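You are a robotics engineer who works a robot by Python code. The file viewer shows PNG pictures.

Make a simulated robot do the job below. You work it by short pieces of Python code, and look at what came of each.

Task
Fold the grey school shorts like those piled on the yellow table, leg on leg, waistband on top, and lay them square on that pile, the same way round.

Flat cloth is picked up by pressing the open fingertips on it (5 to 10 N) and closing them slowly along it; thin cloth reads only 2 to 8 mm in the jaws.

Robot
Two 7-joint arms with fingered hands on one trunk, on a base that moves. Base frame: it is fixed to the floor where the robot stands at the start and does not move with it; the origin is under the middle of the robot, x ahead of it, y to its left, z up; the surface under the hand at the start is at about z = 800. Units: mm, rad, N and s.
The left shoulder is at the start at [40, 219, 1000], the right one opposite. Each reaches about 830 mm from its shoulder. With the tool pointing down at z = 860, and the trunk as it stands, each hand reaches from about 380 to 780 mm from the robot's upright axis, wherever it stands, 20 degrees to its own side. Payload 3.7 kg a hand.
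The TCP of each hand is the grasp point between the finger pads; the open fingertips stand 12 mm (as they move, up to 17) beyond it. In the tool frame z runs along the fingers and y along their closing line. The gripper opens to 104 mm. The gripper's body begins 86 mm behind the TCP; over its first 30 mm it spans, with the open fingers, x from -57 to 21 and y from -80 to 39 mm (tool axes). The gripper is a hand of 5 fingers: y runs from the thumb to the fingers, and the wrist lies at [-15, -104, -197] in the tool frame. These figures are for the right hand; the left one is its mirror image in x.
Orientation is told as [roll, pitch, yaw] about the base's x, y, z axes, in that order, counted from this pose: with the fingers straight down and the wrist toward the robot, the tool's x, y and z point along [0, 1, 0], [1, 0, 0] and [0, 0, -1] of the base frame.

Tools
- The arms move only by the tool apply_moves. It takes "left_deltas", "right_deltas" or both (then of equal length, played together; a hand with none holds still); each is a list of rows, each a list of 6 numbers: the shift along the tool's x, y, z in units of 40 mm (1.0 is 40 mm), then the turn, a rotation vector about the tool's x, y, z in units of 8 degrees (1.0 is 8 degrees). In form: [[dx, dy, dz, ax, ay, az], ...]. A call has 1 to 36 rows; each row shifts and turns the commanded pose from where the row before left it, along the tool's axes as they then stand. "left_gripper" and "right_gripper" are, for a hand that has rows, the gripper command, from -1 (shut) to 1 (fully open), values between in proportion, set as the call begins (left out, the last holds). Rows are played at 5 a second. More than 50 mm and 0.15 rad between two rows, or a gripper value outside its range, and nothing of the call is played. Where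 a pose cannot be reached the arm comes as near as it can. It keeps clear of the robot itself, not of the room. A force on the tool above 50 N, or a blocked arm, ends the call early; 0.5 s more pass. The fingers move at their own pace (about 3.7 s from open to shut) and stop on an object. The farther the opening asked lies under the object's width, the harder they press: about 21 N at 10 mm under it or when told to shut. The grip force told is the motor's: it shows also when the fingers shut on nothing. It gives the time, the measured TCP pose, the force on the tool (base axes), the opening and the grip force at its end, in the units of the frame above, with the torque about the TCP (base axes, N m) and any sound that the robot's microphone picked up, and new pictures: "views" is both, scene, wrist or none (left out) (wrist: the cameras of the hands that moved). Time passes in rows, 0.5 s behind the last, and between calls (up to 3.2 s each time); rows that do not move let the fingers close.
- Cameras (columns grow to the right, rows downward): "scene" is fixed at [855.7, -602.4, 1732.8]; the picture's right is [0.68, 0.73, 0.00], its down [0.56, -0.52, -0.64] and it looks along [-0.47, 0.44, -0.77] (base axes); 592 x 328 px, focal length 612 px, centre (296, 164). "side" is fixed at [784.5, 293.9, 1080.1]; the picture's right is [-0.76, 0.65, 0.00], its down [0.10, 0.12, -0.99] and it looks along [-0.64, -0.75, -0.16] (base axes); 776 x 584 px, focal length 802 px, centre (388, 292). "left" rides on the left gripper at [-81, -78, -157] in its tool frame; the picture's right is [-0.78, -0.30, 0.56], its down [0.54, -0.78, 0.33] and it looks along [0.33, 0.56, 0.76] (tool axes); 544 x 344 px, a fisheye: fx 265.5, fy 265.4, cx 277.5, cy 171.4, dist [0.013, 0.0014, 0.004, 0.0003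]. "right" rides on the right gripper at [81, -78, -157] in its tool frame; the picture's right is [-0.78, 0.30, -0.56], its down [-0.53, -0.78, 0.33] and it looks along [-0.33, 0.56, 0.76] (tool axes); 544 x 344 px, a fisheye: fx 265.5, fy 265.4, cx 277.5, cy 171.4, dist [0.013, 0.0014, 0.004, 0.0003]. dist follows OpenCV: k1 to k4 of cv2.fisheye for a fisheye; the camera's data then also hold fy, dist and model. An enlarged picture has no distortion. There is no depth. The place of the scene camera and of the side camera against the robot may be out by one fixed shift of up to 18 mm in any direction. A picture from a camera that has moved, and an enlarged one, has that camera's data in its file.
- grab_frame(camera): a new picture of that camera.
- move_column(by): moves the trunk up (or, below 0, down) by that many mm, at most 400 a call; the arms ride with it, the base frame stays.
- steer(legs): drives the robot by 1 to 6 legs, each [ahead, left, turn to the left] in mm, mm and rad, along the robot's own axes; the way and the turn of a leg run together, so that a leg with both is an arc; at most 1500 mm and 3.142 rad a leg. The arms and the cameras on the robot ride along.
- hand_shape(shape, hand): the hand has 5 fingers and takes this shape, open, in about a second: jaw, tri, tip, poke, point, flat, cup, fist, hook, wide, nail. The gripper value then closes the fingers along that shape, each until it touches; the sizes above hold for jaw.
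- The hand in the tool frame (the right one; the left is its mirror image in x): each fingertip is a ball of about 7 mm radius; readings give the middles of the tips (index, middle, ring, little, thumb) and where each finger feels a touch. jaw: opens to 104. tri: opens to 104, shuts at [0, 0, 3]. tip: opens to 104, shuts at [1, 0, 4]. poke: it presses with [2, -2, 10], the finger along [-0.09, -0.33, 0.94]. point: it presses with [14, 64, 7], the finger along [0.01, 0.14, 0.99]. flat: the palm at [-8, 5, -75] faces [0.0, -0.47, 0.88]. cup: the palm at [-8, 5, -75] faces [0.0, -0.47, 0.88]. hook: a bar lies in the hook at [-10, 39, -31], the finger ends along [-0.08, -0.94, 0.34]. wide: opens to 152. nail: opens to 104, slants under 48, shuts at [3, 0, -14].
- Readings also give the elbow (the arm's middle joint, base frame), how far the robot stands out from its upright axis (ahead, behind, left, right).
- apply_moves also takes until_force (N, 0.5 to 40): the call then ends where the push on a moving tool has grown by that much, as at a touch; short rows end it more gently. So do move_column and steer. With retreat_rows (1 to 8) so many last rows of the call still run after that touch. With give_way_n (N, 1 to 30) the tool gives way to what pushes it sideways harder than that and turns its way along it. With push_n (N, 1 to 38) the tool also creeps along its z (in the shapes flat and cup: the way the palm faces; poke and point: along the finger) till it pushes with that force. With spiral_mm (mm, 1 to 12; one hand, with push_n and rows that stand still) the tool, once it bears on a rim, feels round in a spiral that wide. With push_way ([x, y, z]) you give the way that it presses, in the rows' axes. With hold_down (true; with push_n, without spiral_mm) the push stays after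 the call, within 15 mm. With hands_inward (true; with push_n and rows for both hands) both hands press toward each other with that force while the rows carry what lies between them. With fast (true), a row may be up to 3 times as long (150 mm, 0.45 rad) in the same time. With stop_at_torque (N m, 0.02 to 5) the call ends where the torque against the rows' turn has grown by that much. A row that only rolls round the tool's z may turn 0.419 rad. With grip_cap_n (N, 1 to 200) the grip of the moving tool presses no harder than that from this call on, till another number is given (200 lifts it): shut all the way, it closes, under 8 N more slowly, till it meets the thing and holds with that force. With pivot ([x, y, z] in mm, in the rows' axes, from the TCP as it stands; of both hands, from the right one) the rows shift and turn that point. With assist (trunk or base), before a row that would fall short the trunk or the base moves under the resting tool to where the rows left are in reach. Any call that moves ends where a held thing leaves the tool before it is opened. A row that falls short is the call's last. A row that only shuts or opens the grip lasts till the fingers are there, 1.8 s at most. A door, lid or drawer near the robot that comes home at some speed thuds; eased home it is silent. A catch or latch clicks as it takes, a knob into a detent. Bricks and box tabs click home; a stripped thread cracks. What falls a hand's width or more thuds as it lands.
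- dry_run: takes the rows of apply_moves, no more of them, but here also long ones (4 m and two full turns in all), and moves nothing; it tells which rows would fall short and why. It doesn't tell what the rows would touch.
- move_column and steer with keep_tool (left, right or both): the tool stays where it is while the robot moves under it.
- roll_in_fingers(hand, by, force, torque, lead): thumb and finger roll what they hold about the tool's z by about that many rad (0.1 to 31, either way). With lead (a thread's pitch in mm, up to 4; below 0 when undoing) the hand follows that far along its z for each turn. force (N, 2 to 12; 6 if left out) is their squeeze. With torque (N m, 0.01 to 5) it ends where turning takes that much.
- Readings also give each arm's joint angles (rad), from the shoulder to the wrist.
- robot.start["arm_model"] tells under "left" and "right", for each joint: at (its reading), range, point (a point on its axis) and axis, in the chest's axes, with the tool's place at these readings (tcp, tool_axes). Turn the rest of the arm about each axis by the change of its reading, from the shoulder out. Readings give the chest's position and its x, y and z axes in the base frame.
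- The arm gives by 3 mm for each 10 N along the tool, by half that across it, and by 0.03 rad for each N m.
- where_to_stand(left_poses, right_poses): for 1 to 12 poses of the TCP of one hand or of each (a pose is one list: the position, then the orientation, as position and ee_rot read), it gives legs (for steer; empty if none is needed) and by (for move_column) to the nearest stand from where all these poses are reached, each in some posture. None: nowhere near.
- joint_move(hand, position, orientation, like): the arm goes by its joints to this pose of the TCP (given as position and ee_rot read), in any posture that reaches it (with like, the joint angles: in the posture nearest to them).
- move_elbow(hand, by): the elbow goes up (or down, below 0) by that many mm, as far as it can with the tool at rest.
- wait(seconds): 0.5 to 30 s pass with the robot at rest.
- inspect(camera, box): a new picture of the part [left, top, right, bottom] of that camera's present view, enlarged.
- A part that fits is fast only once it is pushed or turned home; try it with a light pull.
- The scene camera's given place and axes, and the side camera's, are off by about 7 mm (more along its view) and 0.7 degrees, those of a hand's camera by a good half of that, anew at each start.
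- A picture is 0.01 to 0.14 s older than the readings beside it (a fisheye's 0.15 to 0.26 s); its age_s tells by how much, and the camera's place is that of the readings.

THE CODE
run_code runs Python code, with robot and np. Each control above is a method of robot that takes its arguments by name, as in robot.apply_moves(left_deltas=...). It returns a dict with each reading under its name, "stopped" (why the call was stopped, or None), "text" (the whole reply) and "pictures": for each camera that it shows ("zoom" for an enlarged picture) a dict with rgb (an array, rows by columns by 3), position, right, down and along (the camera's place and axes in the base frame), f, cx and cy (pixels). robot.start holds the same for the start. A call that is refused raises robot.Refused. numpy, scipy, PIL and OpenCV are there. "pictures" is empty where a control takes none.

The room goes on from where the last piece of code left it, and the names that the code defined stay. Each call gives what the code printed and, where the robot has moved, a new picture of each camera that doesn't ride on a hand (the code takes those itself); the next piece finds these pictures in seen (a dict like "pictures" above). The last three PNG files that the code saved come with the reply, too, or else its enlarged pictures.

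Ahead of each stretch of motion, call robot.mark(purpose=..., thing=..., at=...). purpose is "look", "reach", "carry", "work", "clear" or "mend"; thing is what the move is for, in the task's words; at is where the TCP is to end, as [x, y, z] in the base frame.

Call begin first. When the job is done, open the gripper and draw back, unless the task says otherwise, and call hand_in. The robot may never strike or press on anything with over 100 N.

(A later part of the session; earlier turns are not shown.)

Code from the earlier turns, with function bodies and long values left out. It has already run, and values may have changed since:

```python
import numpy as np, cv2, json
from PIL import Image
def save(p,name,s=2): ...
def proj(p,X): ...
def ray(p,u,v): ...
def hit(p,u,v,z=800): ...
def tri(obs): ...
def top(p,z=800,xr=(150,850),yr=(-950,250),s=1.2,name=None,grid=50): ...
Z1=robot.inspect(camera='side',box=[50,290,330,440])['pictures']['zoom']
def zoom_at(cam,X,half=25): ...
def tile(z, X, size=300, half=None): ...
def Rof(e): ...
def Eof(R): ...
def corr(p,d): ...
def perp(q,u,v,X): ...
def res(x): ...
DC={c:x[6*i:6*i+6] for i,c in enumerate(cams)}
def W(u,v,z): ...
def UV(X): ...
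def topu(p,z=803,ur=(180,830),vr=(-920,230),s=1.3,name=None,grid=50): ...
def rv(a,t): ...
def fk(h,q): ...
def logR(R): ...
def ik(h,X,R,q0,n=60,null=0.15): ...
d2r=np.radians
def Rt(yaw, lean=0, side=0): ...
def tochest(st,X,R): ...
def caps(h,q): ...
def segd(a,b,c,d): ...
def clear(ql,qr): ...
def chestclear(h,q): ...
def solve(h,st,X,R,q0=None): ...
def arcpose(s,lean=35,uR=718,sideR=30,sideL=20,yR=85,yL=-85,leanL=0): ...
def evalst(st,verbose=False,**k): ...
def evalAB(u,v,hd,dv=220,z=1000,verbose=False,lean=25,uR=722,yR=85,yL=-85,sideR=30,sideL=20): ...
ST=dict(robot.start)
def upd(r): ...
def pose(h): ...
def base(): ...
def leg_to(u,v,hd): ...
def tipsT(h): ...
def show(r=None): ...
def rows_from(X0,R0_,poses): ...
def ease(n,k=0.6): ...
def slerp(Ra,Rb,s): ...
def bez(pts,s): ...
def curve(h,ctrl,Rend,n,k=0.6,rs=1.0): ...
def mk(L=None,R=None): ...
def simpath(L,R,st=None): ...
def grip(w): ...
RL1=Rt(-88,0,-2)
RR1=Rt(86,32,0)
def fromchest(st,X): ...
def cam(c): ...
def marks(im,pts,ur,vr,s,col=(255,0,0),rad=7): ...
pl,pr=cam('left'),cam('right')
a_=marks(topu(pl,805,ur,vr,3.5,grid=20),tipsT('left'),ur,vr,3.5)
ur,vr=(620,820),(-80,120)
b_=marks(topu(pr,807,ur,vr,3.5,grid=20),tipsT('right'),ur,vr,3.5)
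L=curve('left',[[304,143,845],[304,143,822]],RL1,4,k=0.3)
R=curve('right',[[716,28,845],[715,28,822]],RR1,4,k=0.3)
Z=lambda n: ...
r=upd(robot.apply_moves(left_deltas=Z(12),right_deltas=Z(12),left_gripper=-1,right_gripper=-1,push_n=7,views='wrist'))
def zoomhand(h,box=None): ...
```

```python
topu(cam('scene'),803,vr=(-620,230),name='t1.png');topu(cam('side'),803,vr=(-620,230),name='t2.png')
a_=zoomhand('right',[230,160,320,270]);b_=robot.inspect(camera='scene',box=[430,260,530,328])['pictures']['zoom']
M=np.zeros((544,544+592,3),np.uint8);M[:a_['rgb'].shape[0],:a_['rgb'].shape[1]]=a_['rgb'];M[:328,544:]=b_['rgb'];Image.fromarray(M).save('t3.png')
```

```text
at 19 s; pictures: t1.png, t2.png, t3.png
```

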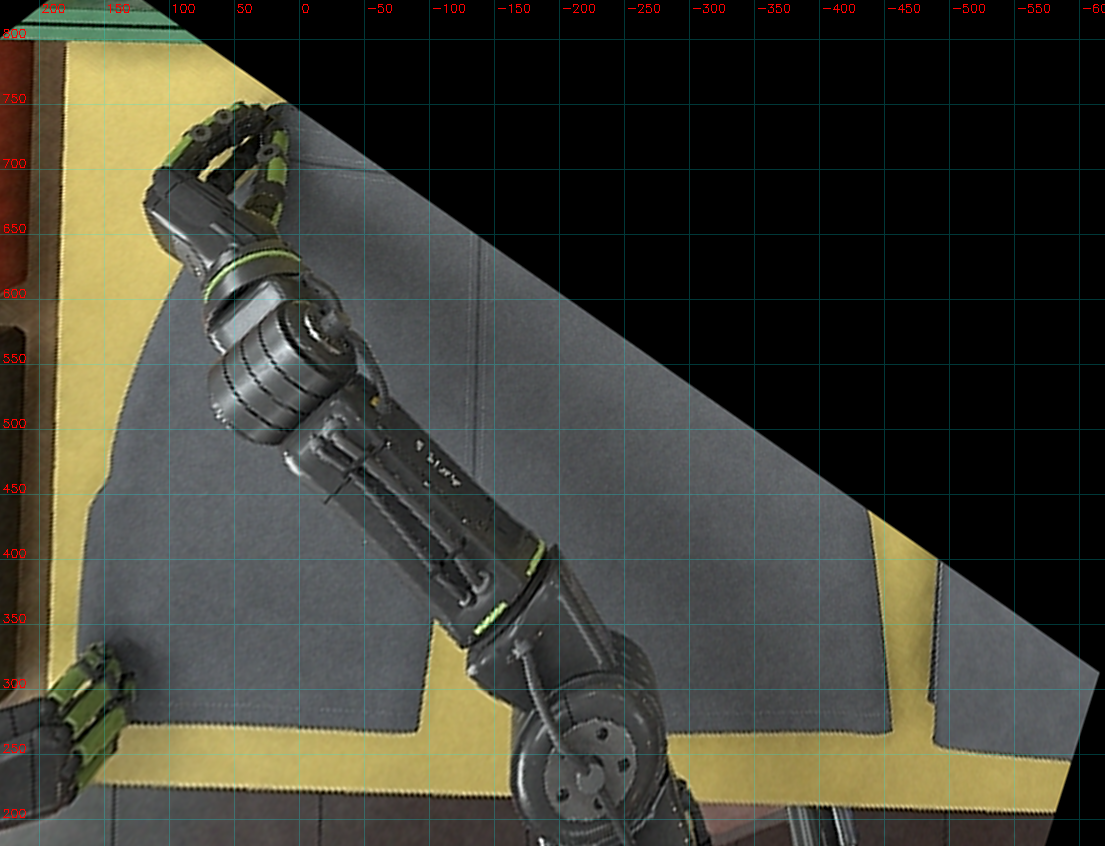

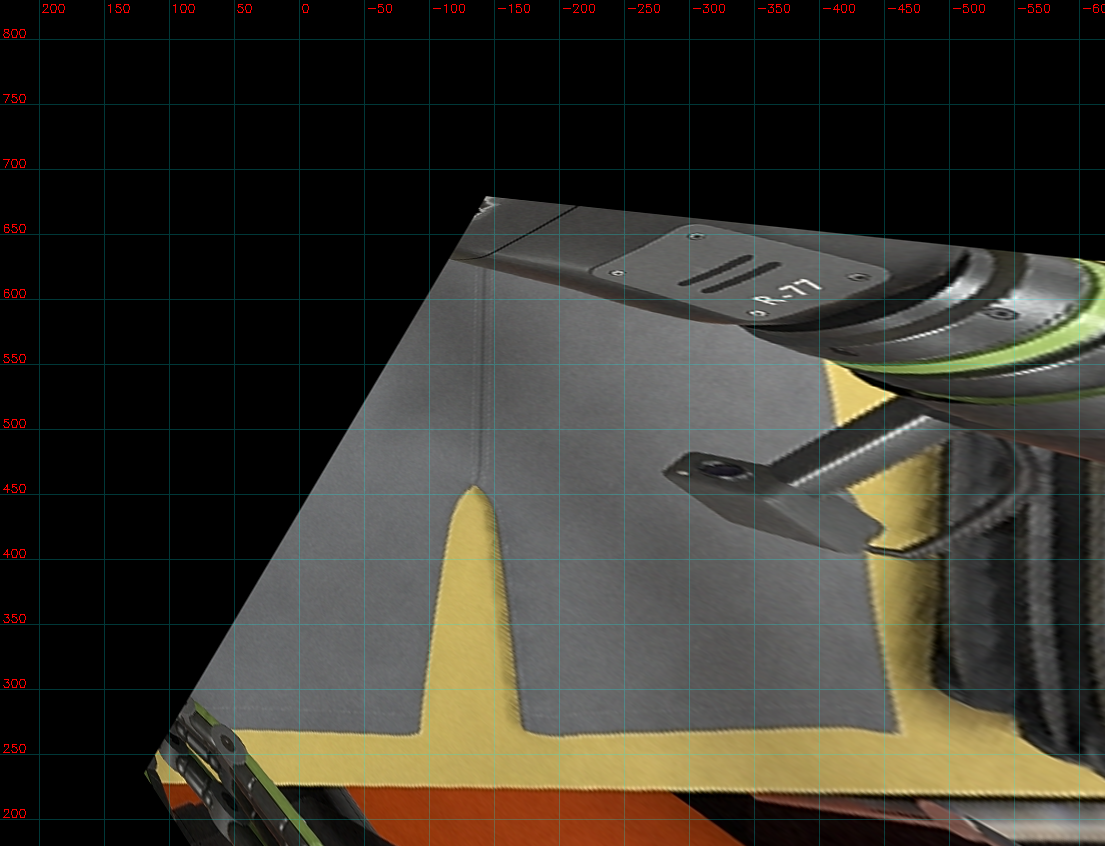

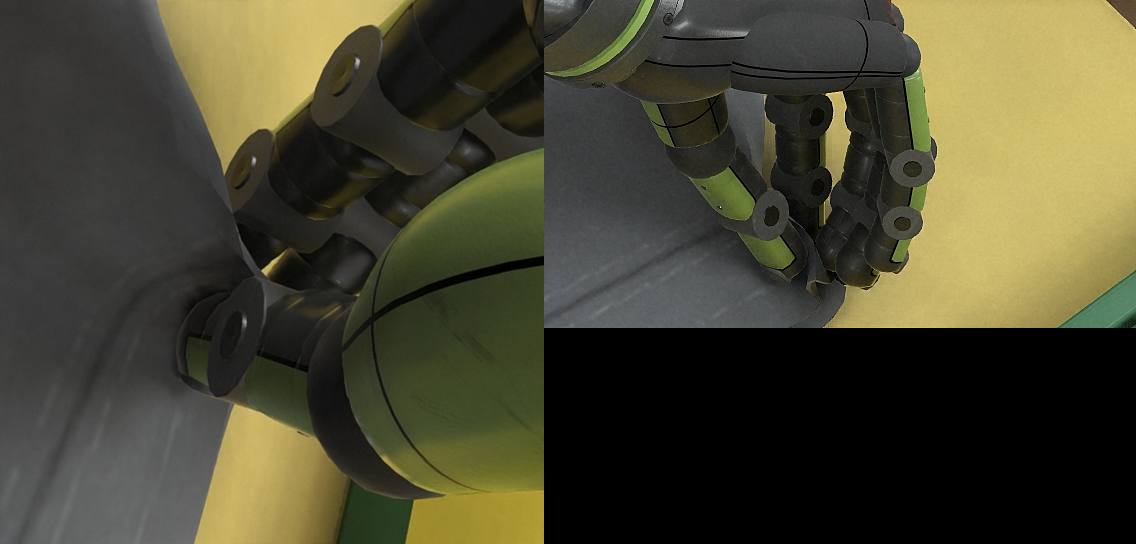

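```python
cL,cR=-130.,-140.;rL,rR=270.,166.
def arcL(f,side=None): 
    k=1-0.02*np.sin(f)
    return np.array([304.5,cL+rL*k*np.cos(f),815+(rL-10)*k*np.sin(f)])
def arcR(f):
    k=1-0.03*np.sin(f)
    return np.array([722,cR+rR*k*np.cos(f),814+(rR-14)*k*np.sin(f)])
aL=np.arccos(100/266);aR=np.arccos(100/161)
fs=ease(6,0.5)*0.36
L=[(arcL(aL*s),Rt(-88,0,-2+6*s)) for s in fs];R=[(arcR(aR*s),Rt(86,32,5*s)) for s in fs]
robot.mark(purpose='work',thing='grey school shorts, fold left leg onto right leg',at=list(W(*arcL(aL))))
r=upd(robot.apply_moves(**mk(L,R),views='wrist'));show(r)
for h in('left','right'): save(r['pictures'][h],h+'.png',2)
```

```text
left_deltas 6 max step 22.6 0.012
right_deltas 6 max step 10.0 0.009
stopped: None
base [ -14.3 -193.7   22.2  999.5] t 21.0
left [305.3 113.4 916.7] z [-0.01  0.   -1.  ] y [ 0.03 -1.   -0.  ] F [ 0.9 -0.4 -0.8] w 0.0 g 21.1 q [ 1.48  0.82 -1.05  1.67  2.12 -1.68 -0.93]
right [722.7  13.4 857.4] z [ 0.52  0.01 -0.85] y [0.06 1.   0.05] F [-0.6  0.7  0.3] w 0.0 g 9.0 q [ 1.52  0.15 -1.21  0.6   1.37 -0.86 -0.92]
at 21 s; pictures: scene, side, left.png, right.png
```

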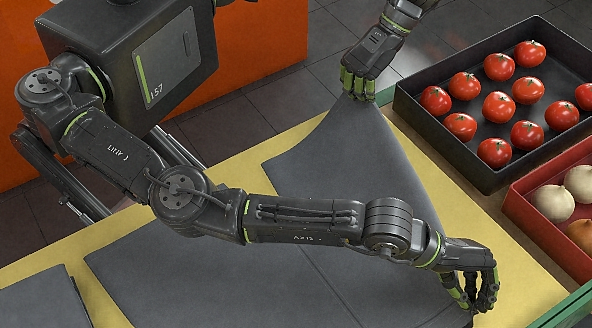

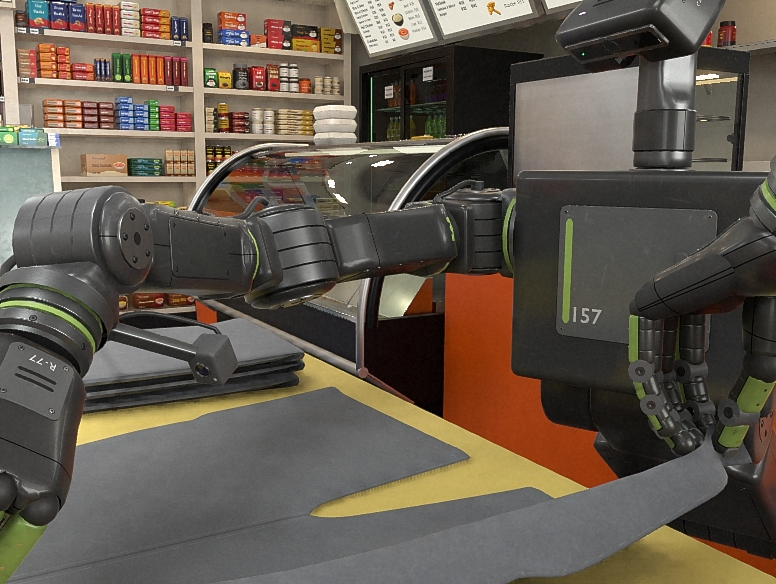

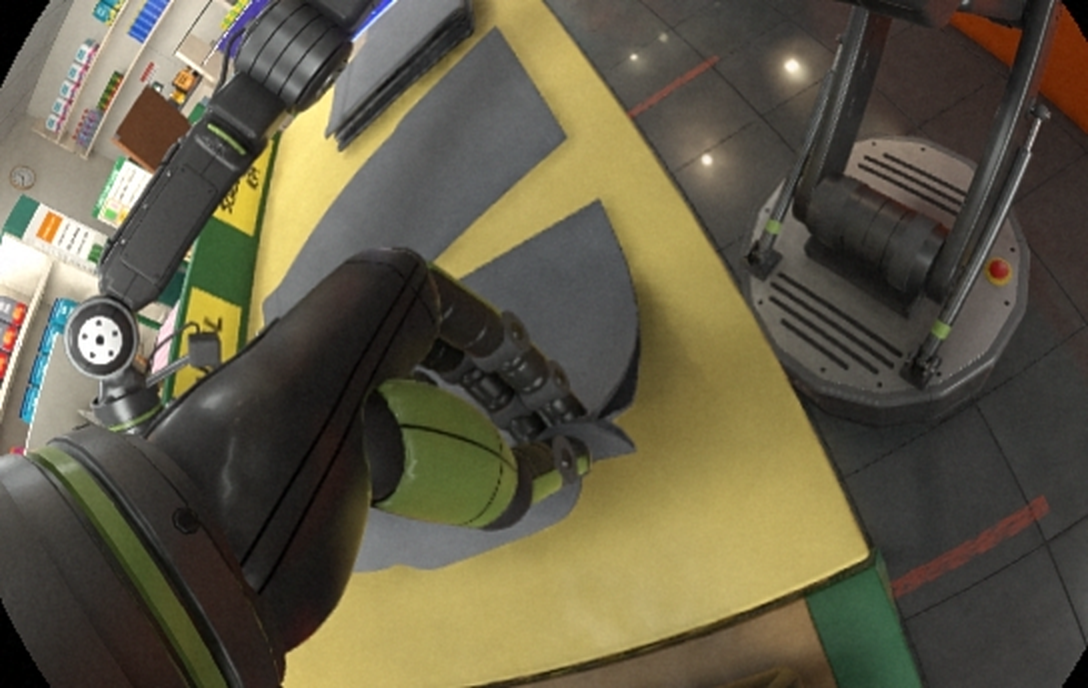

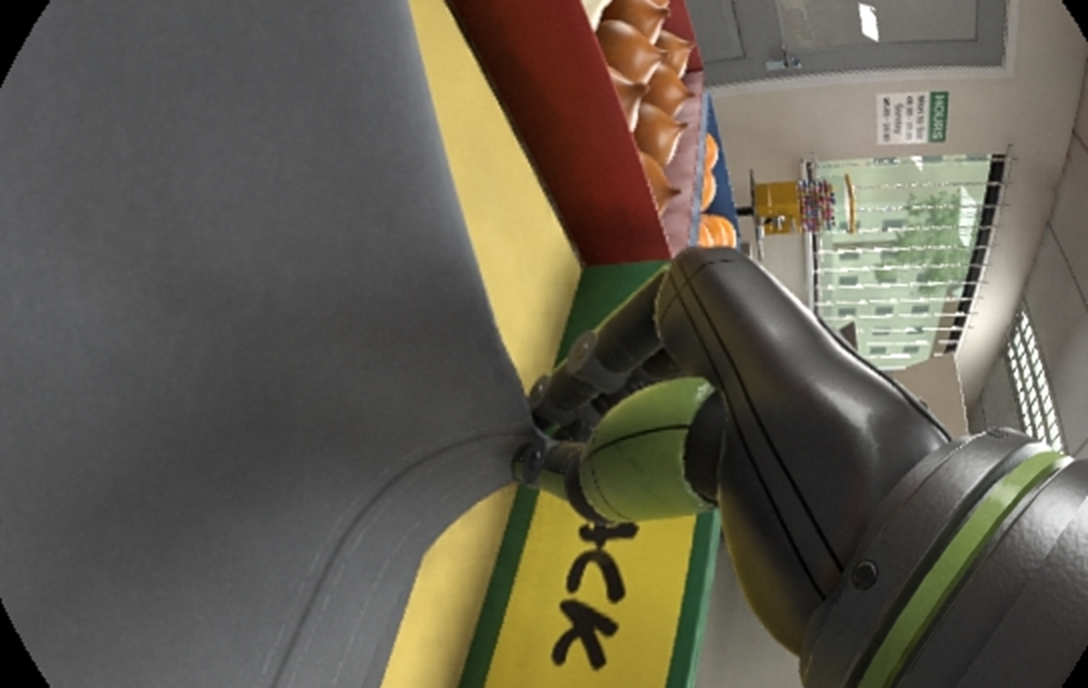

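```python
fs=0.36+0.64*ease(9,0.5)
L=[(arcL(aL*s),Rt(-88,0,-2+6*s)) for s in fs];R=[(arcR(aR*s),Rt(86,32,5*s)) for s in fs]
a=mk(L,R);simpath(L,R);d=robot.dry_run(**a)['text'];print(d[:200])
assert 'fall short' not in d
r=upd(robot.apply_moves(**a));show(r)
s1=cam('side');s2=cam('scene');save(s1,'t1.png',1)
if ST['right_grip_force']>4:
    b=base();robot.mark(purpose='work',thing='grey school shorts, fold left leg onto right leg',at=list(W(*(pose('left')[0]-[0,200,0]))))
    r=upd(robot.steer(legs=[leg_to(b[0],b[1]-200,b[2])]));show(r)
    for h in('left','right'): save(cam(h),h+'.png',2)
```

```text
left_deltas 9 max step 27.5 0.012
right_deltas 9 max step 12.3 0.02
errL 0 marL 0.37 errR 0 marR 0.57 clear 195 chest 176 215 [ 1.88  0.45 -1.14  1.59  2.24 -1.63 -0.53] [ 1.53  0.34 -1.04  0.85  1.32 -1.01 -0.87]
every row is in reach
left fingertips at the last pose, as now bent (base frame): [[288.0, -86.0, 1046.0], [304.0, -86.0, 1045.0], [323.0, -84.0, 1050.0], [337.0, -89.0, 1063.0], [295.0, -72.0, 1048.0
stopped: None
base [ -14.3 -193.7   22.2 1000.3] t 24.6
left [ 304.3  -30.1 1051.3] z [ 0.    0.07 -1.  ] y [ 0.03 -1.   -0.07] F [ 0.6 -0.1 -1.1] w 0.0 g 20.6 q [ 1.83  0.44 -1.05  1.6   2.18 -1.68 -0.49]
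right [722.1 -38.6 930.6] z [ 0.53  0.08 -0.85] y [0.06 0.99 0.13] F [-0.8 -0.4 -0.2] w 0.0 g 9.2 q [ 1.57  0.36 -1.16  0.86  1.42 -0.95 -0.85]
stopped: None
base [ -16.5 -400.2   22.2 1000.3] t 26.7
left [ 302.7 -231.3 1051.3] z [ 0.    0.07 -1.  ] y [ 0.03 -1.   -0.07] F [ 0.2  0.2 -1. ] w 0.0 g 20.4 q [ 1.83  0.44 -1.05  1.6   2.18 -1.68 -0.49]
right [ 721.1 -239.6  930.1] z [ 0.53  0.08 -0.84] y [0.06 0.99 0.13] F [-1.   0.1 -0.2] w 0.0 g 9.5 q [ 1.57  0.36 -1.16  0.86  1.42 -0.95 -0.85]
at 27 s; pictures: scene, side, t1.png, left.png, right.png
```

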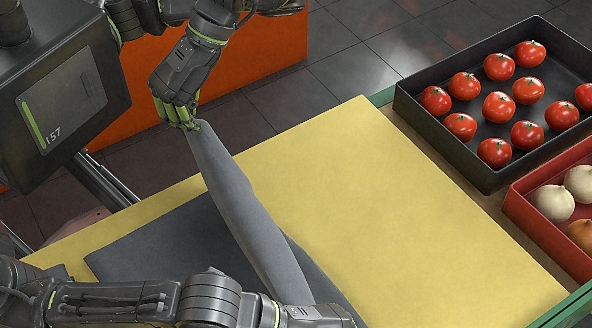

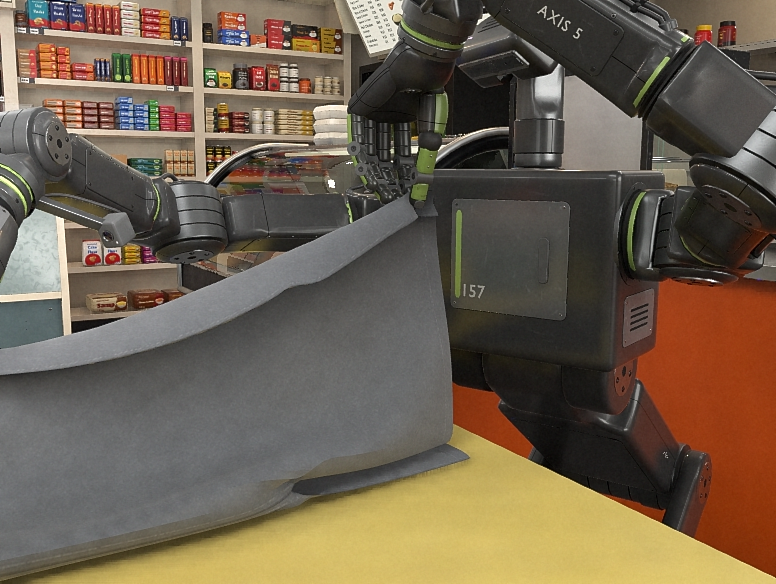

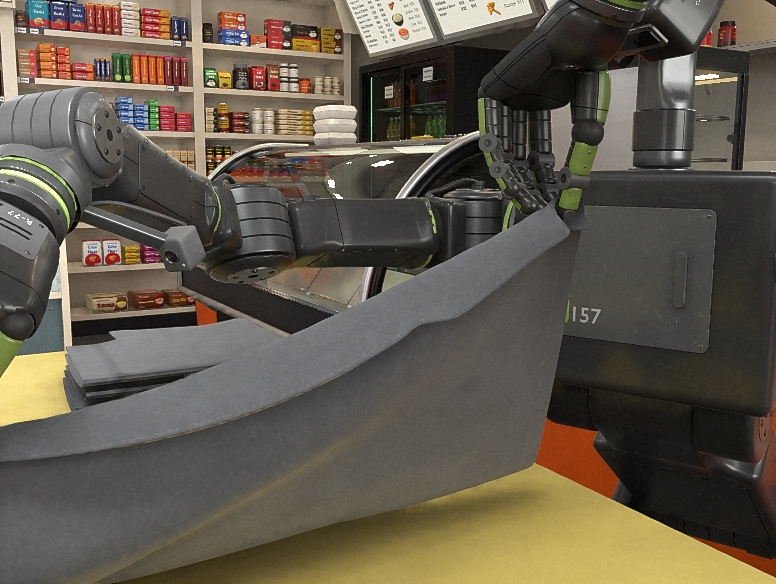

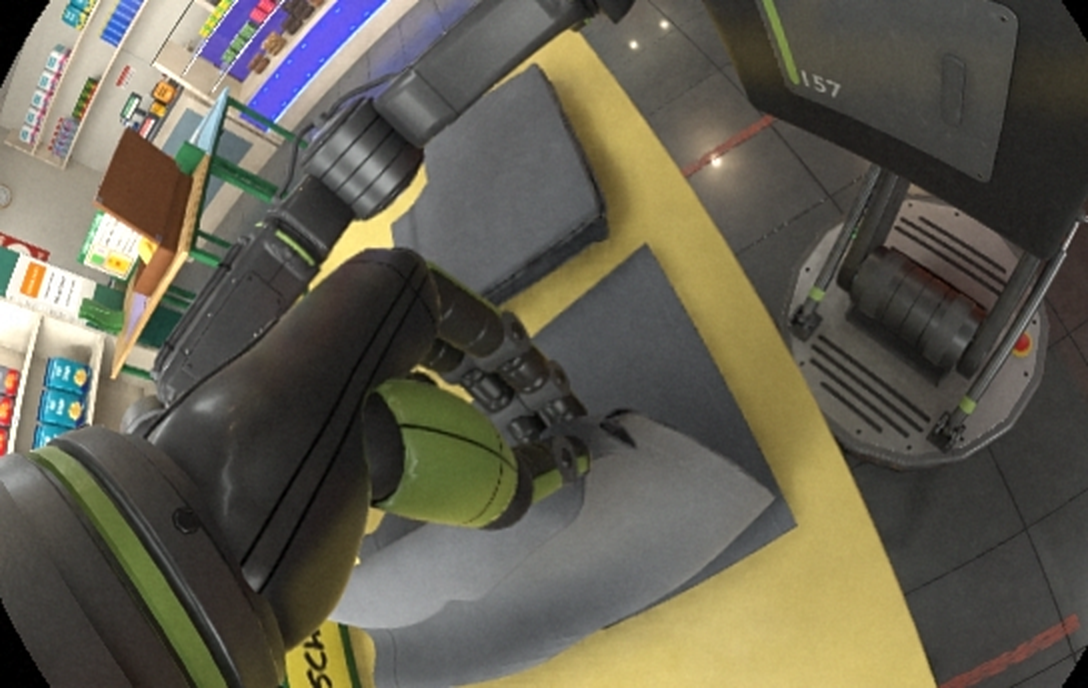

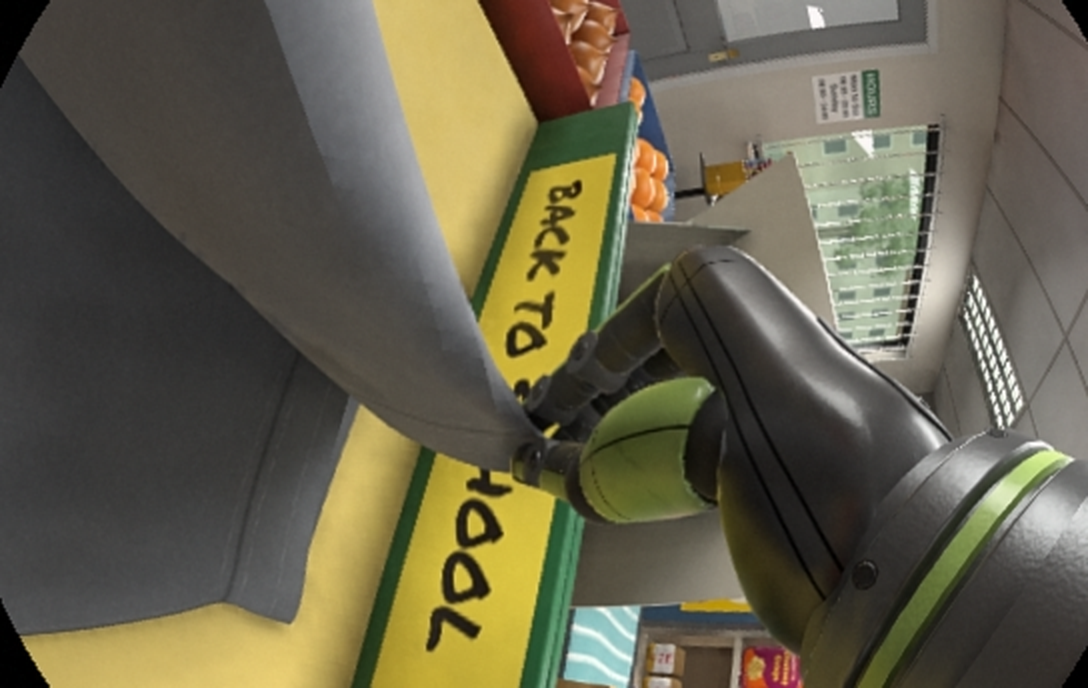

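```python
pl,pr=cam('left'),cam('right')
print('hem outer',UV(hit(pl,646/2,243/2,805)).round(0),'hem inner',UV(hit(pl,797/2,525/2,803)).round(0))
print('waist corner',UV(hit(pr,294/2,622/2,806)).round(0),'seam',UV(hit(pr,226/2,602/2,806)).round(0))
ZP=robot.inspect(camera='left',box=[180,15,330,165])['pictures']['zoom']
topu(ZP,845,(230,620),(-850,-420),2.2,name='t1.png');save(ZP,'t2.png',1.6)
for sL,sR in[(25,45),(35,55),(45,60)]:
    fs=ease(14,0.5)
    L=[(arcL(np.pi-aL*(1-s)),Rt(-88,0,4+(sL-4)*s)) for s in fs];R=[(arcR(np.pi-aR*(1-s)),Rt(86,32,5+(sR-5)*s)) for s in fs]
    simpath(L,R);print(robot.dry_run(**mk(L,R))['text'][:300])
    for h,(X,Rr) in(('left',L[-1]),('right',R[-1])):
        sg=1 if h=='right' else -1
        print(h,'cam',(X+Rr@[81*sg,-78,-157]).round(0),'wrist',(X+Rr@[-15*sg,-104,-197]).round(0),'thumb base',(X+Rr@[0,-80,-100]).round(0),'knuckle',(X+Rr@[0,45,-60]).round(0))
```

```text
hem outer [ 276. -454.  805.] hem inner [ 270. -173.  803.]
waist corner [ 740. -325.  806.] seam [ 701. -326.  806.]
errL 0 marL 0.32 errR 0 marR 0.71 clear 61 chest 82 176 [ 1.71 -0.08 -1.57  1.7   1.72 -1.33 -0.16] [ 0.79  0.31 -0.1   1.06  1.56 -0.82 -1.49]
left_deltas 14 max step 27.5 0.033
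right_deltas 14 max step 12.3 0.062
every row is in reach
left fingertips at the last pose, as now bent (base frame): [[229.0, -449.0, 808.0], [245.0, -448.0, 808.0], [263.0, -448.0, 814.0], [277.0, -457.0, 825.0], [236.0, -436.0, 815.0]]
right fingertips at the last pose, as now bent (base frame): [[661.0, -410.0, 812.0], [675.0, -42
left cam [ 221. -398.  989.] wrist [ 316. -389. 1038.] thumb base [ 302. -370.  939.] knuckle [ 306. -466.  850.]
right cam [ 566. -419.  825.] wrist [ 624. -501.  861.] thumb base [ 664. -420.  815.] knuckle [ 693. -311.  883.]
errL 0 marL 0.20 errR 0 marR 0.60 clear 32 chest 71 155 [ 1.78 -0.2  -1.63  1.6   1.76 -1.43 -0.14] [ 0.76  0.2   0.1   0.99  1.64 -0.89 -1.67]
left_deltas 14 max step 27.5 0.048
right_deltas 14 max step 12.3 0.078
every row is in reach
left fingertips at the last pose, as now bent (base frame): [[229.0, -447.0, 807.0], [245.0, -447.0, 808.0], [263.0, -448.0, 814.0], [277.0, -459.0, 824.0], [236.0, -436.0, 816.0]]
right fingertips at the last pose, as now bent (base frame): [[662.0, -410.0, 814.0], [675.0, -42
left cam [ 221. -429.  987.] wrist [ 316. -427. 1036.] thumb base [ 302. -392.  943.] knuckle [ 306. -471.  838.]
right cam [ 566. -419.  805.] wrist [ 624. -506.  826.] thumb base [ 664. -419.  796.] knuckle [ 693. -323.  881.]
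errL 0 marL 0.08 errR 0 marR 0.55 clear 10 chest 60 148 [ 1.82 -0.32 -1.68  1.49  1.78 -1.54 -0.14] [ 0.76  0.15  0.2   0.94  1.68 -0.94 -1.75]
left_deltas 14 max step 27.5 0.064
right_deltas 14 max step 12.3 0.085
every row is in reach
left fingertips at the last pose, as now bent (base frame): [[230.0, -446.0, 806.0], [246.0, -445.0, 808.0], [264.0, -448.0, 814.0], [277.0, -460.0, 822.0], [236.0, -437.0, 818.0]]
right fingertips at the last pose, as now bent (base frame): [[662.0, -410.0, 815.0], [675.0, -42
left cam [ 221. -458.  979.] wrist [ 316. -465. 1028.] thumb base [ 302. -414.  942.] knuckle [ 306. -474.  826.]
right cam [ 566. -418.  795.] wrist [ 624. -507.  809.] thumb base [ 664. -417.  786.] knuckle [ 693. -329.  879.]
at 27 s; pictures: scene, side, t1.png, t2.png
```

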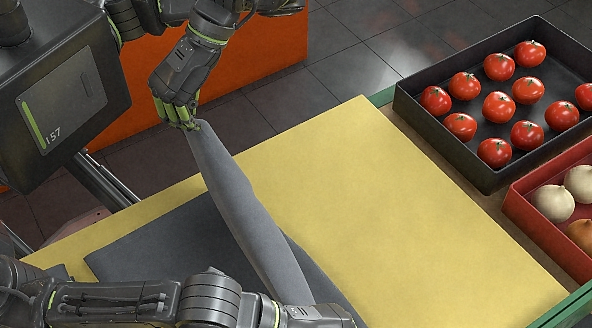

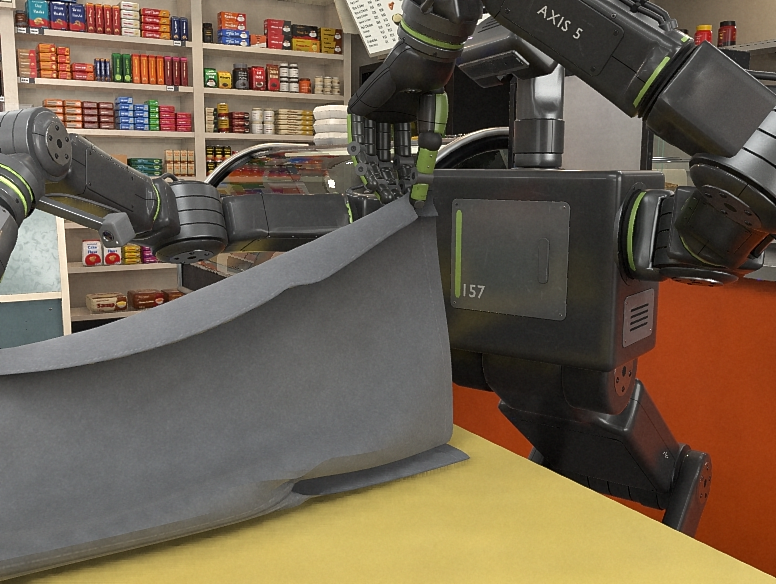

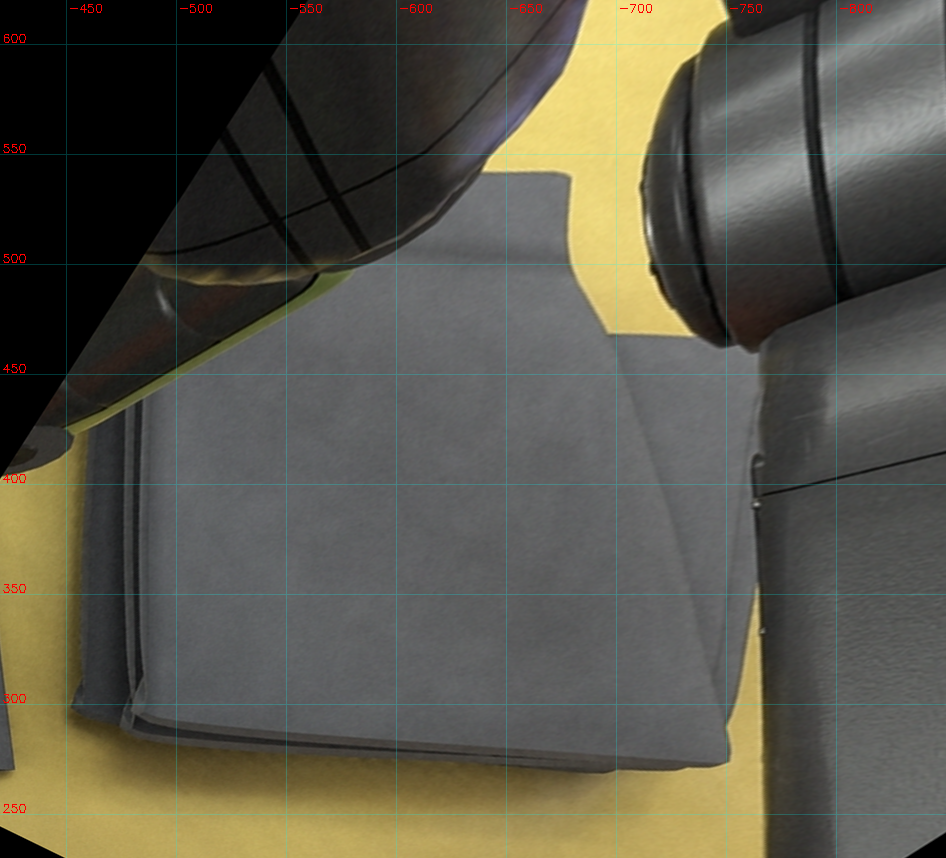

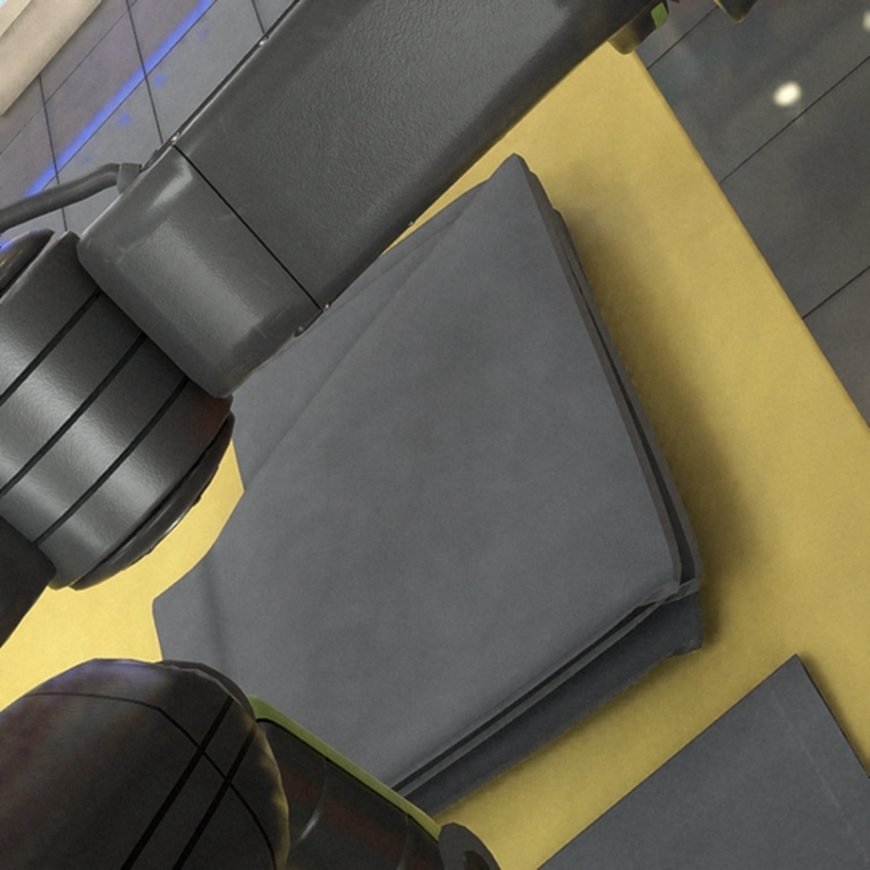

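```python
fs=ease(12,0.5)
fL1=np.pi-d2r(10);fR1=np.pi-d2r(13)
L=[(arcL(np.pi-aL+(fL1-np.pi+aL)*s)+[-2*s,-3*s,0],Rt(-88,0,4+(32-4)*min(1,s*1.3))) for s in fs]
R=[(arcR(np.pi-aR+(fR1-np.pi+aR)*s)+[-5*s,6*s,0],Rt(86,32-6*s,5+(38-5)*min(1,s*1.3))) for s in fs]
simpath(L,R);a=mk(L,R);d=robot.dry_run(**a)['text'];print(d[:100])
X,Rr=R[-1];print(L[-1][0],X,'cam',(X+Rr@[81,-78,-157]).round(0),'wrist',(X+Rr@[-15,-104,-197]).round(0),'thumb base',(X+Rr@[0,-80,-100]).round(0))
assert 'fall short' not in d
robot.mark(purpose='work',thing='grey school shorts, fold left leg onto right leg',at=list(W(*L[-1][0])))
r=upd(robot.apply_moves(**a,views='wrist'));show(r)
for h in('left','right'): save(r['pictures'][h],h+'.png',2)
```

```text
errL 0 marL 0.25 errR 0 marR 0.76 clear 60 chest 73 207 [ 1.87 -0.15 -1.57  1.61  1.86 -1.43 -0.17] [ 0.94  0.39 -0.3   1.04  1.51 -0.89 -1.25]
left_deltas 12 max step 27.6 0.066
right_deltas 12 max step 10.4 0.078
every row is in reach
left fingertips at the last pose, as now bent (base frame): [[228.0, -445.0, 8
[ 302.5   -397.975  859.992] [ 717.    -294.654  847.962] cam [ 571. -415.  885.] wrist [ 638. -488.  926.] thumb base [ 668. -411.  868.]
stopped: stopped in row 9 (right hand): the arm was blocked (forearm on something outside); the commanded pose is now the measured one
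base [ -16.5 -400.2   22.2 1001.8] t 29.4
left [ 303.5 -361.3  944.7] z [ 0.    0.46 -0.89] y [ 0.04 -0.89 -0.46] F [ 0.3 -0.1 -0.5] w 0.0 g 21.4 q [ 1.89 -0.01 -1.34  1.63  1.92 -1.6  -0.22]
right [ 719.1 -280.7  881.5] z [ 0.47  0.48 -0.74] y [0.06 0.82 0.57] F [-0.8  0.6 -0.1] w 0.0 g 9.6 q [ 1.18  0.59 -0.85  1.1   1.74 -0.66 -1.08]
at 29 s; pictures: scene, side, left.png, right.png
```

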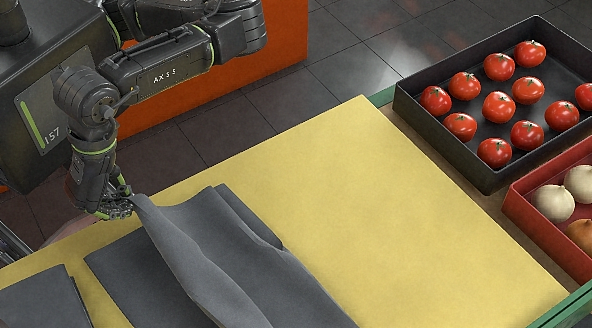

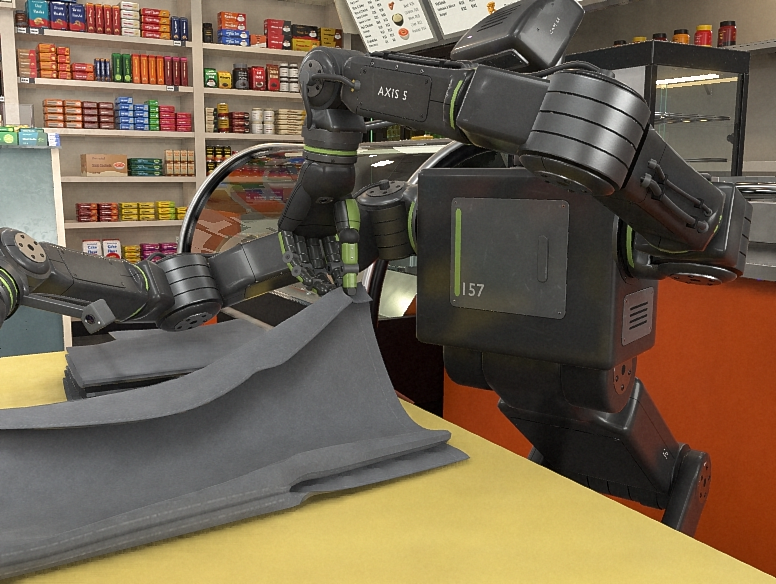

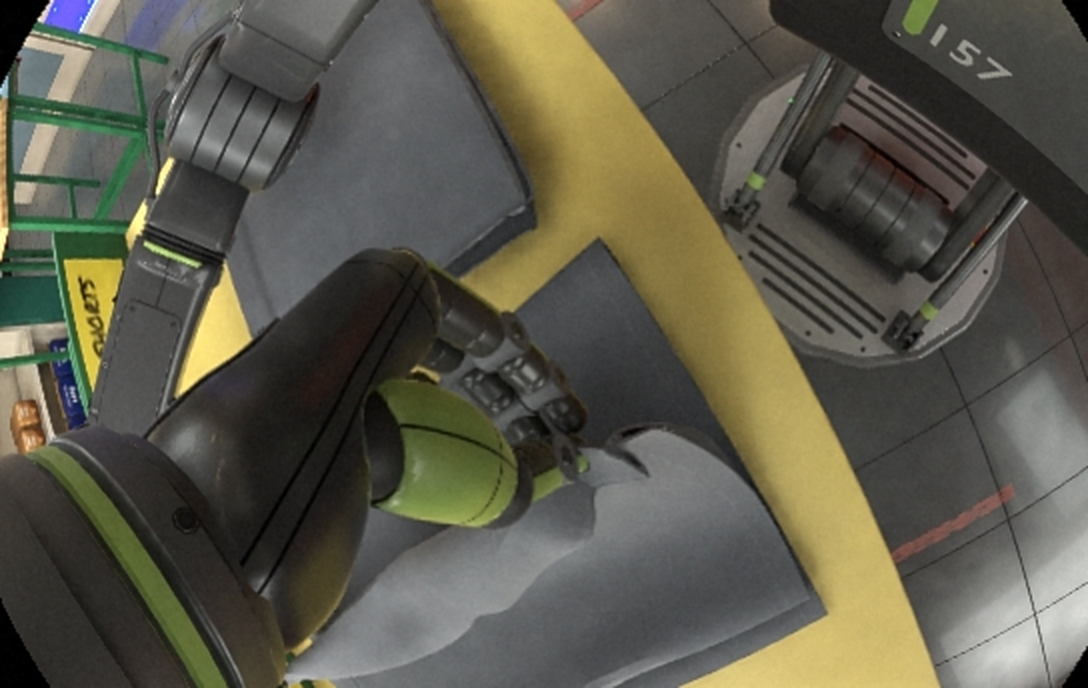

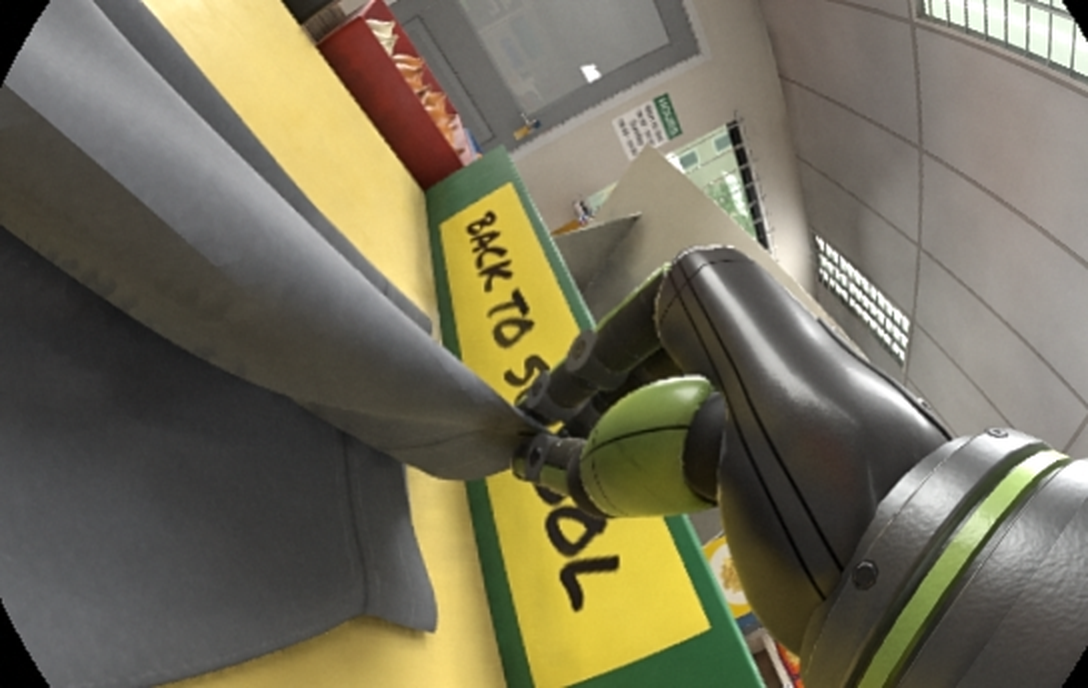

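```python
print(r['text']);print('elbow',UV(ST['right_elbow']))
Z1b=robot.inspect(camera='side',box=[50,290,330,440])['pictures']['zoom']
Image.fromarray(np.hstack([Z1['rgb'],Z1b['rgb']]).astype(np.uint8)).save('t1.png')
def selfmotion(h,st,X,R,q0,sgn,n=40,step=0.05):
    Xc,Rc=tochest(st,X,R);q=ik(h,Xc,Rc,q0,null=0)[0];out=[];prev=None
    for i in range(n):
        x,r_,p,a_=fk(h,q);J=np.vstack([np.cross(a_,x-p).T/300,a_.T]);nv=np.linalg.svd(J)[2][-1]
        if prev is None:
            dz=(fk(h,q+0.01*nv)[2][3]-p[3])[2];nv=nv*np.sign(dz)*sgn
        elif nv@prev<0: nv=-nv
        prev=nv;q,e,m=ik(h,Xc,Rc,q+step*nv,null=0);out.append((q.copy(),e,m,fromchest(st,fk(h,q)[2][3])))
    return out
for q,e,m,el in selfmotion('right',base(),*pose('right'),ST['right_joint angles'],1,n=60)[::6]: print(q.round(2),round(e,1),round(m,2),el.round(0),round(clear(np.array(ST['left_joint angles']),q)))
```

```text
clock: 29.4
left_position: [240.4, -406.0, 944.7]
left_ee_rot: [0.023, 0.48, -1.693]
left_contact_force: [0.3, -0.2, -0.5]
left_torque: [0.04, -0.01, -0.01]
left_width: 0.0
left_grip_force: 21.4
left_shape: jaw
left_fingertips: [[-5.9, 7.2, 3.9], [9.4, 4.8, 4.1], [28.0, 1.0, 0.8], [43.1, 2.6, -11.8], [-1.8, -6.0, 2.5]]
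left_joint angles: [1.892, -0.01, -1.344, 1.63, 1.925, -1.597, -0.216]
left_elbow: [206.1, -122.9, 1106.8]
right_position: [663.6, -394.4, 881.5]
right_ee_rot: [-0.452, -0.604, 1.333]
right_contact_force: [-0.7, 0.7, -0.1]
right_torque: [-0.08, 0.0, -0.09]
right_width: 0.0
right_grip_force: 9.6
right_shape: jaw
right_fingertips: [[7.1, 6.3, 5.1], [-13.3, 4.1, 4.8], [-26.9, 0.1, 1.1], [-41.8, 1.3, -11.1], [-0.7, -7.0, 4.0]]
right_joint angles: [1.178, 0.586, -0.848, 1.1, 1.74, -0.658, -1.08]
right_elbow: [293.0, -695.9, 909.9]
left joints allow a turn about the tool's z of: [1.222, -1.745]
right joints allow a turn about the tool's z of: [0.175, -0.873]
the right forearm leant on something, up to 16 N
trunk travel left (down, up): [-239.0, 233.0]
robot x, y, heading: [-81.6, -392.1, 0.224]
stands out: [760.0, 420.0, 280.0, 460.0]
chest position: [-78.9, -389.1, 1001.8]
chest axes: [[0.9751, 0.2218, -0.0027], [-0.2218, 0.9751, 0.0003], [0.0027, 0.0003, 1.0]]
stops so far: 1
stopped in row 9 (right hand): the arm was blocked (forearm on something outside); the commanded pose is now the measured one
elbow [ 402.724 -638.701  909.9  ]
[ 1.19  0.58 -0.88  1.07  1.78 -0.65 -1.11] 0.0 0.98 [ 403. -638.  914.] 129
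[ 1.28  0.63 -1.07  1.07  1.96 -0.56 -1.15] 0.0 0.9 [ 406. -648.  935.] 131
[ 1.36  0.66 -1.26  1.07  2.15 -0.49 -1.23] 0.0 0.71 [ 409. -654.  955.] 131
[ 1.44  0.67 -1.42  1.07  2.36 -0.43 -1.33] 0.0 0.51 [ 411. -657.  973.] 130
[ 1.52  0.68 -1.57  1.07  2.57 -0.39 -1.45] 0.0 0.29 [ 412. -658.  989.] 129
[ 1.58  0.67 -1.71  1.07  2.79 -0.37 -1.59] 0.0 0.07 [ 412. -657. 1004.] 127
[ 1.61  0.67 -1.76  1.07  2.84 -0.36 -1.65] 14.7 0.02 [ 412. -656. 1010.] 127
[ 1.61  0.67 -1.76  1.07  2.84 -0.36 -1.65] 14.7 0.02 [ 412. -656. 1010.] 127
[ 1.61  0.67 -1.76  1.07  2.84 -0.36 -1.65] 14.7 0.02 [ 412. -656. 1010.] 127
[ 1.61  0.67 -1.76  1.07  2.84 -0.36 -1.65] 14.7 0.02 [ 412. -656. 1010.] 127
at 30 s; pictures: t1.png
```

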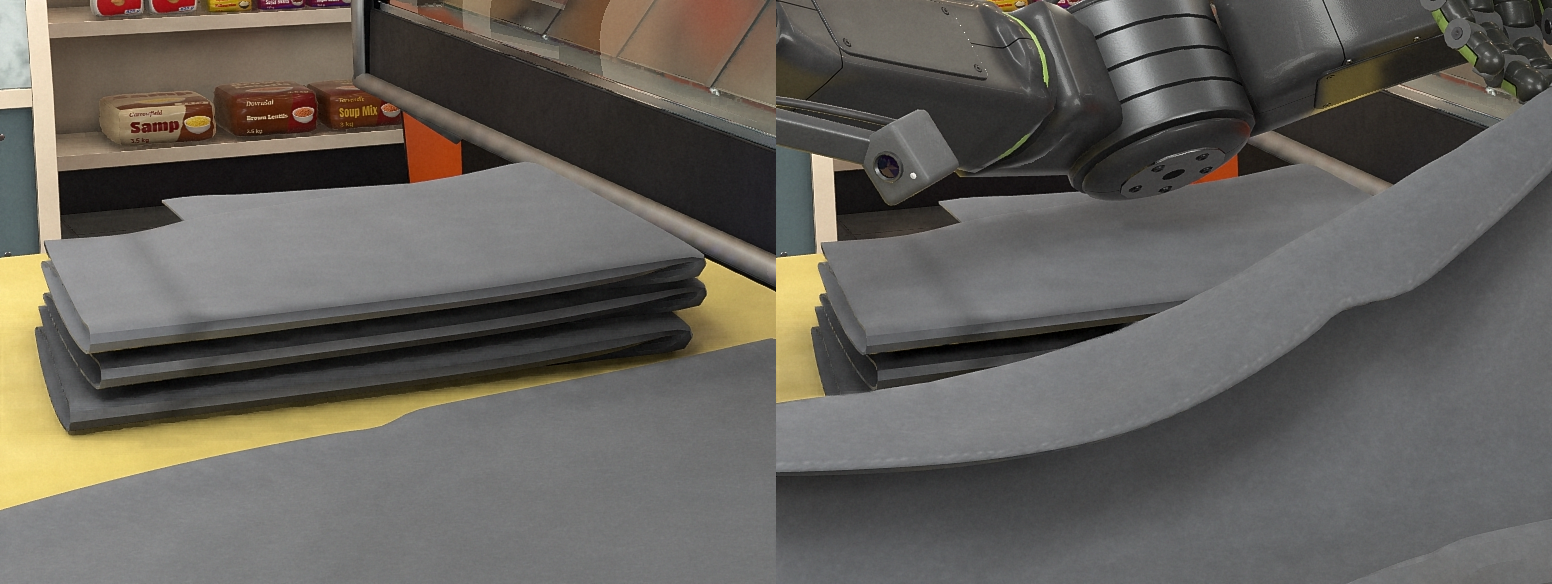

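```python
st=base();st[3]=1120
for h,X,Rr in[('left',*pose('left')),('right',*pose('right')),('left',[302,-403,824],Rt(-88,0,28)),('right',[716,-298,824],Rt(86,26,25))]:
    q,e,m=solve(h,st,X,Rr,ST[h+'_joint angles']);print(h,q.round(2),round(e,1),round(m,2),'elbow',fromchest(st,fk(h,q)[2][3]).round(0),'wrist',fromchest(st,fk(h,q)[2][5]).round(0))
robot.mark(purpose='mend',thing='right elbow, clear of the pile',at=list(ST['right_position']))
r=upd(robot.move_column(by=120,keep_tool='both'));show(r);print('elbow',UV(ST['right_elbow']))
topu(cam('scene'),808,vr=(-620,30),s=1.5,name='t1.png');topu(cam('left'),808,vr=(-620,30),s=1.5,name='t2.png')
```

```text
left [ 1.72  0.01 -1.56  1.76  1.73 -1.39 -0.18] 0.0 0.41 elbow [ 233.  -77. 1168.] wrist [ 314. -359. 1168.]
right [ 0.91  0.39 -0.48  0.93  1.64 -0.72 -1.44] 0.0 0.79 elbow [ 371. -597.  952.] wrist [ 633. -465.  974.]
left [ 1.42 -0.12 -1.67  1.65  1.42 -1.35 -0.14] 0.0 0.28 elbow [ 244. -119. 1070.] wrist [ 313. -403. 1047.]
right [ 0.91  0.39 -0.55  0.83  1.62 -0.76 -1.49] 0.0 0.79 elbow [ 372. -596.  953.] wrist [ 637. -470.  943.]
stopped: None
base [ -16.5 -400.2   22.2 1121. ] t 32.6
left [ 303.6 -362.9  943.4] z [ 0.    0.46 -0.89] y [ 0.04 -0.89 -0.46] F [ 0.1  0.1 -0.8] w 0.0 g 20.9 q [ 1.7   0.   -1.54  1.77  1.71 -1.41 -0.16]
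right [ 719.2 -282.7  880.4] z [ 0.47  0.48 -0.74] y [0.06 0.82 0.57] F [-0.4 -0.1 -0.1] w 0.0 g 9.3 q [ 0.96  0.5  -0.74  0.96  1.88 -0.6  -1.45]
elbow [ 379.644 -622.351  970.   ]
at 33 s; pictures: scene, side, t1.png, t2.png
```

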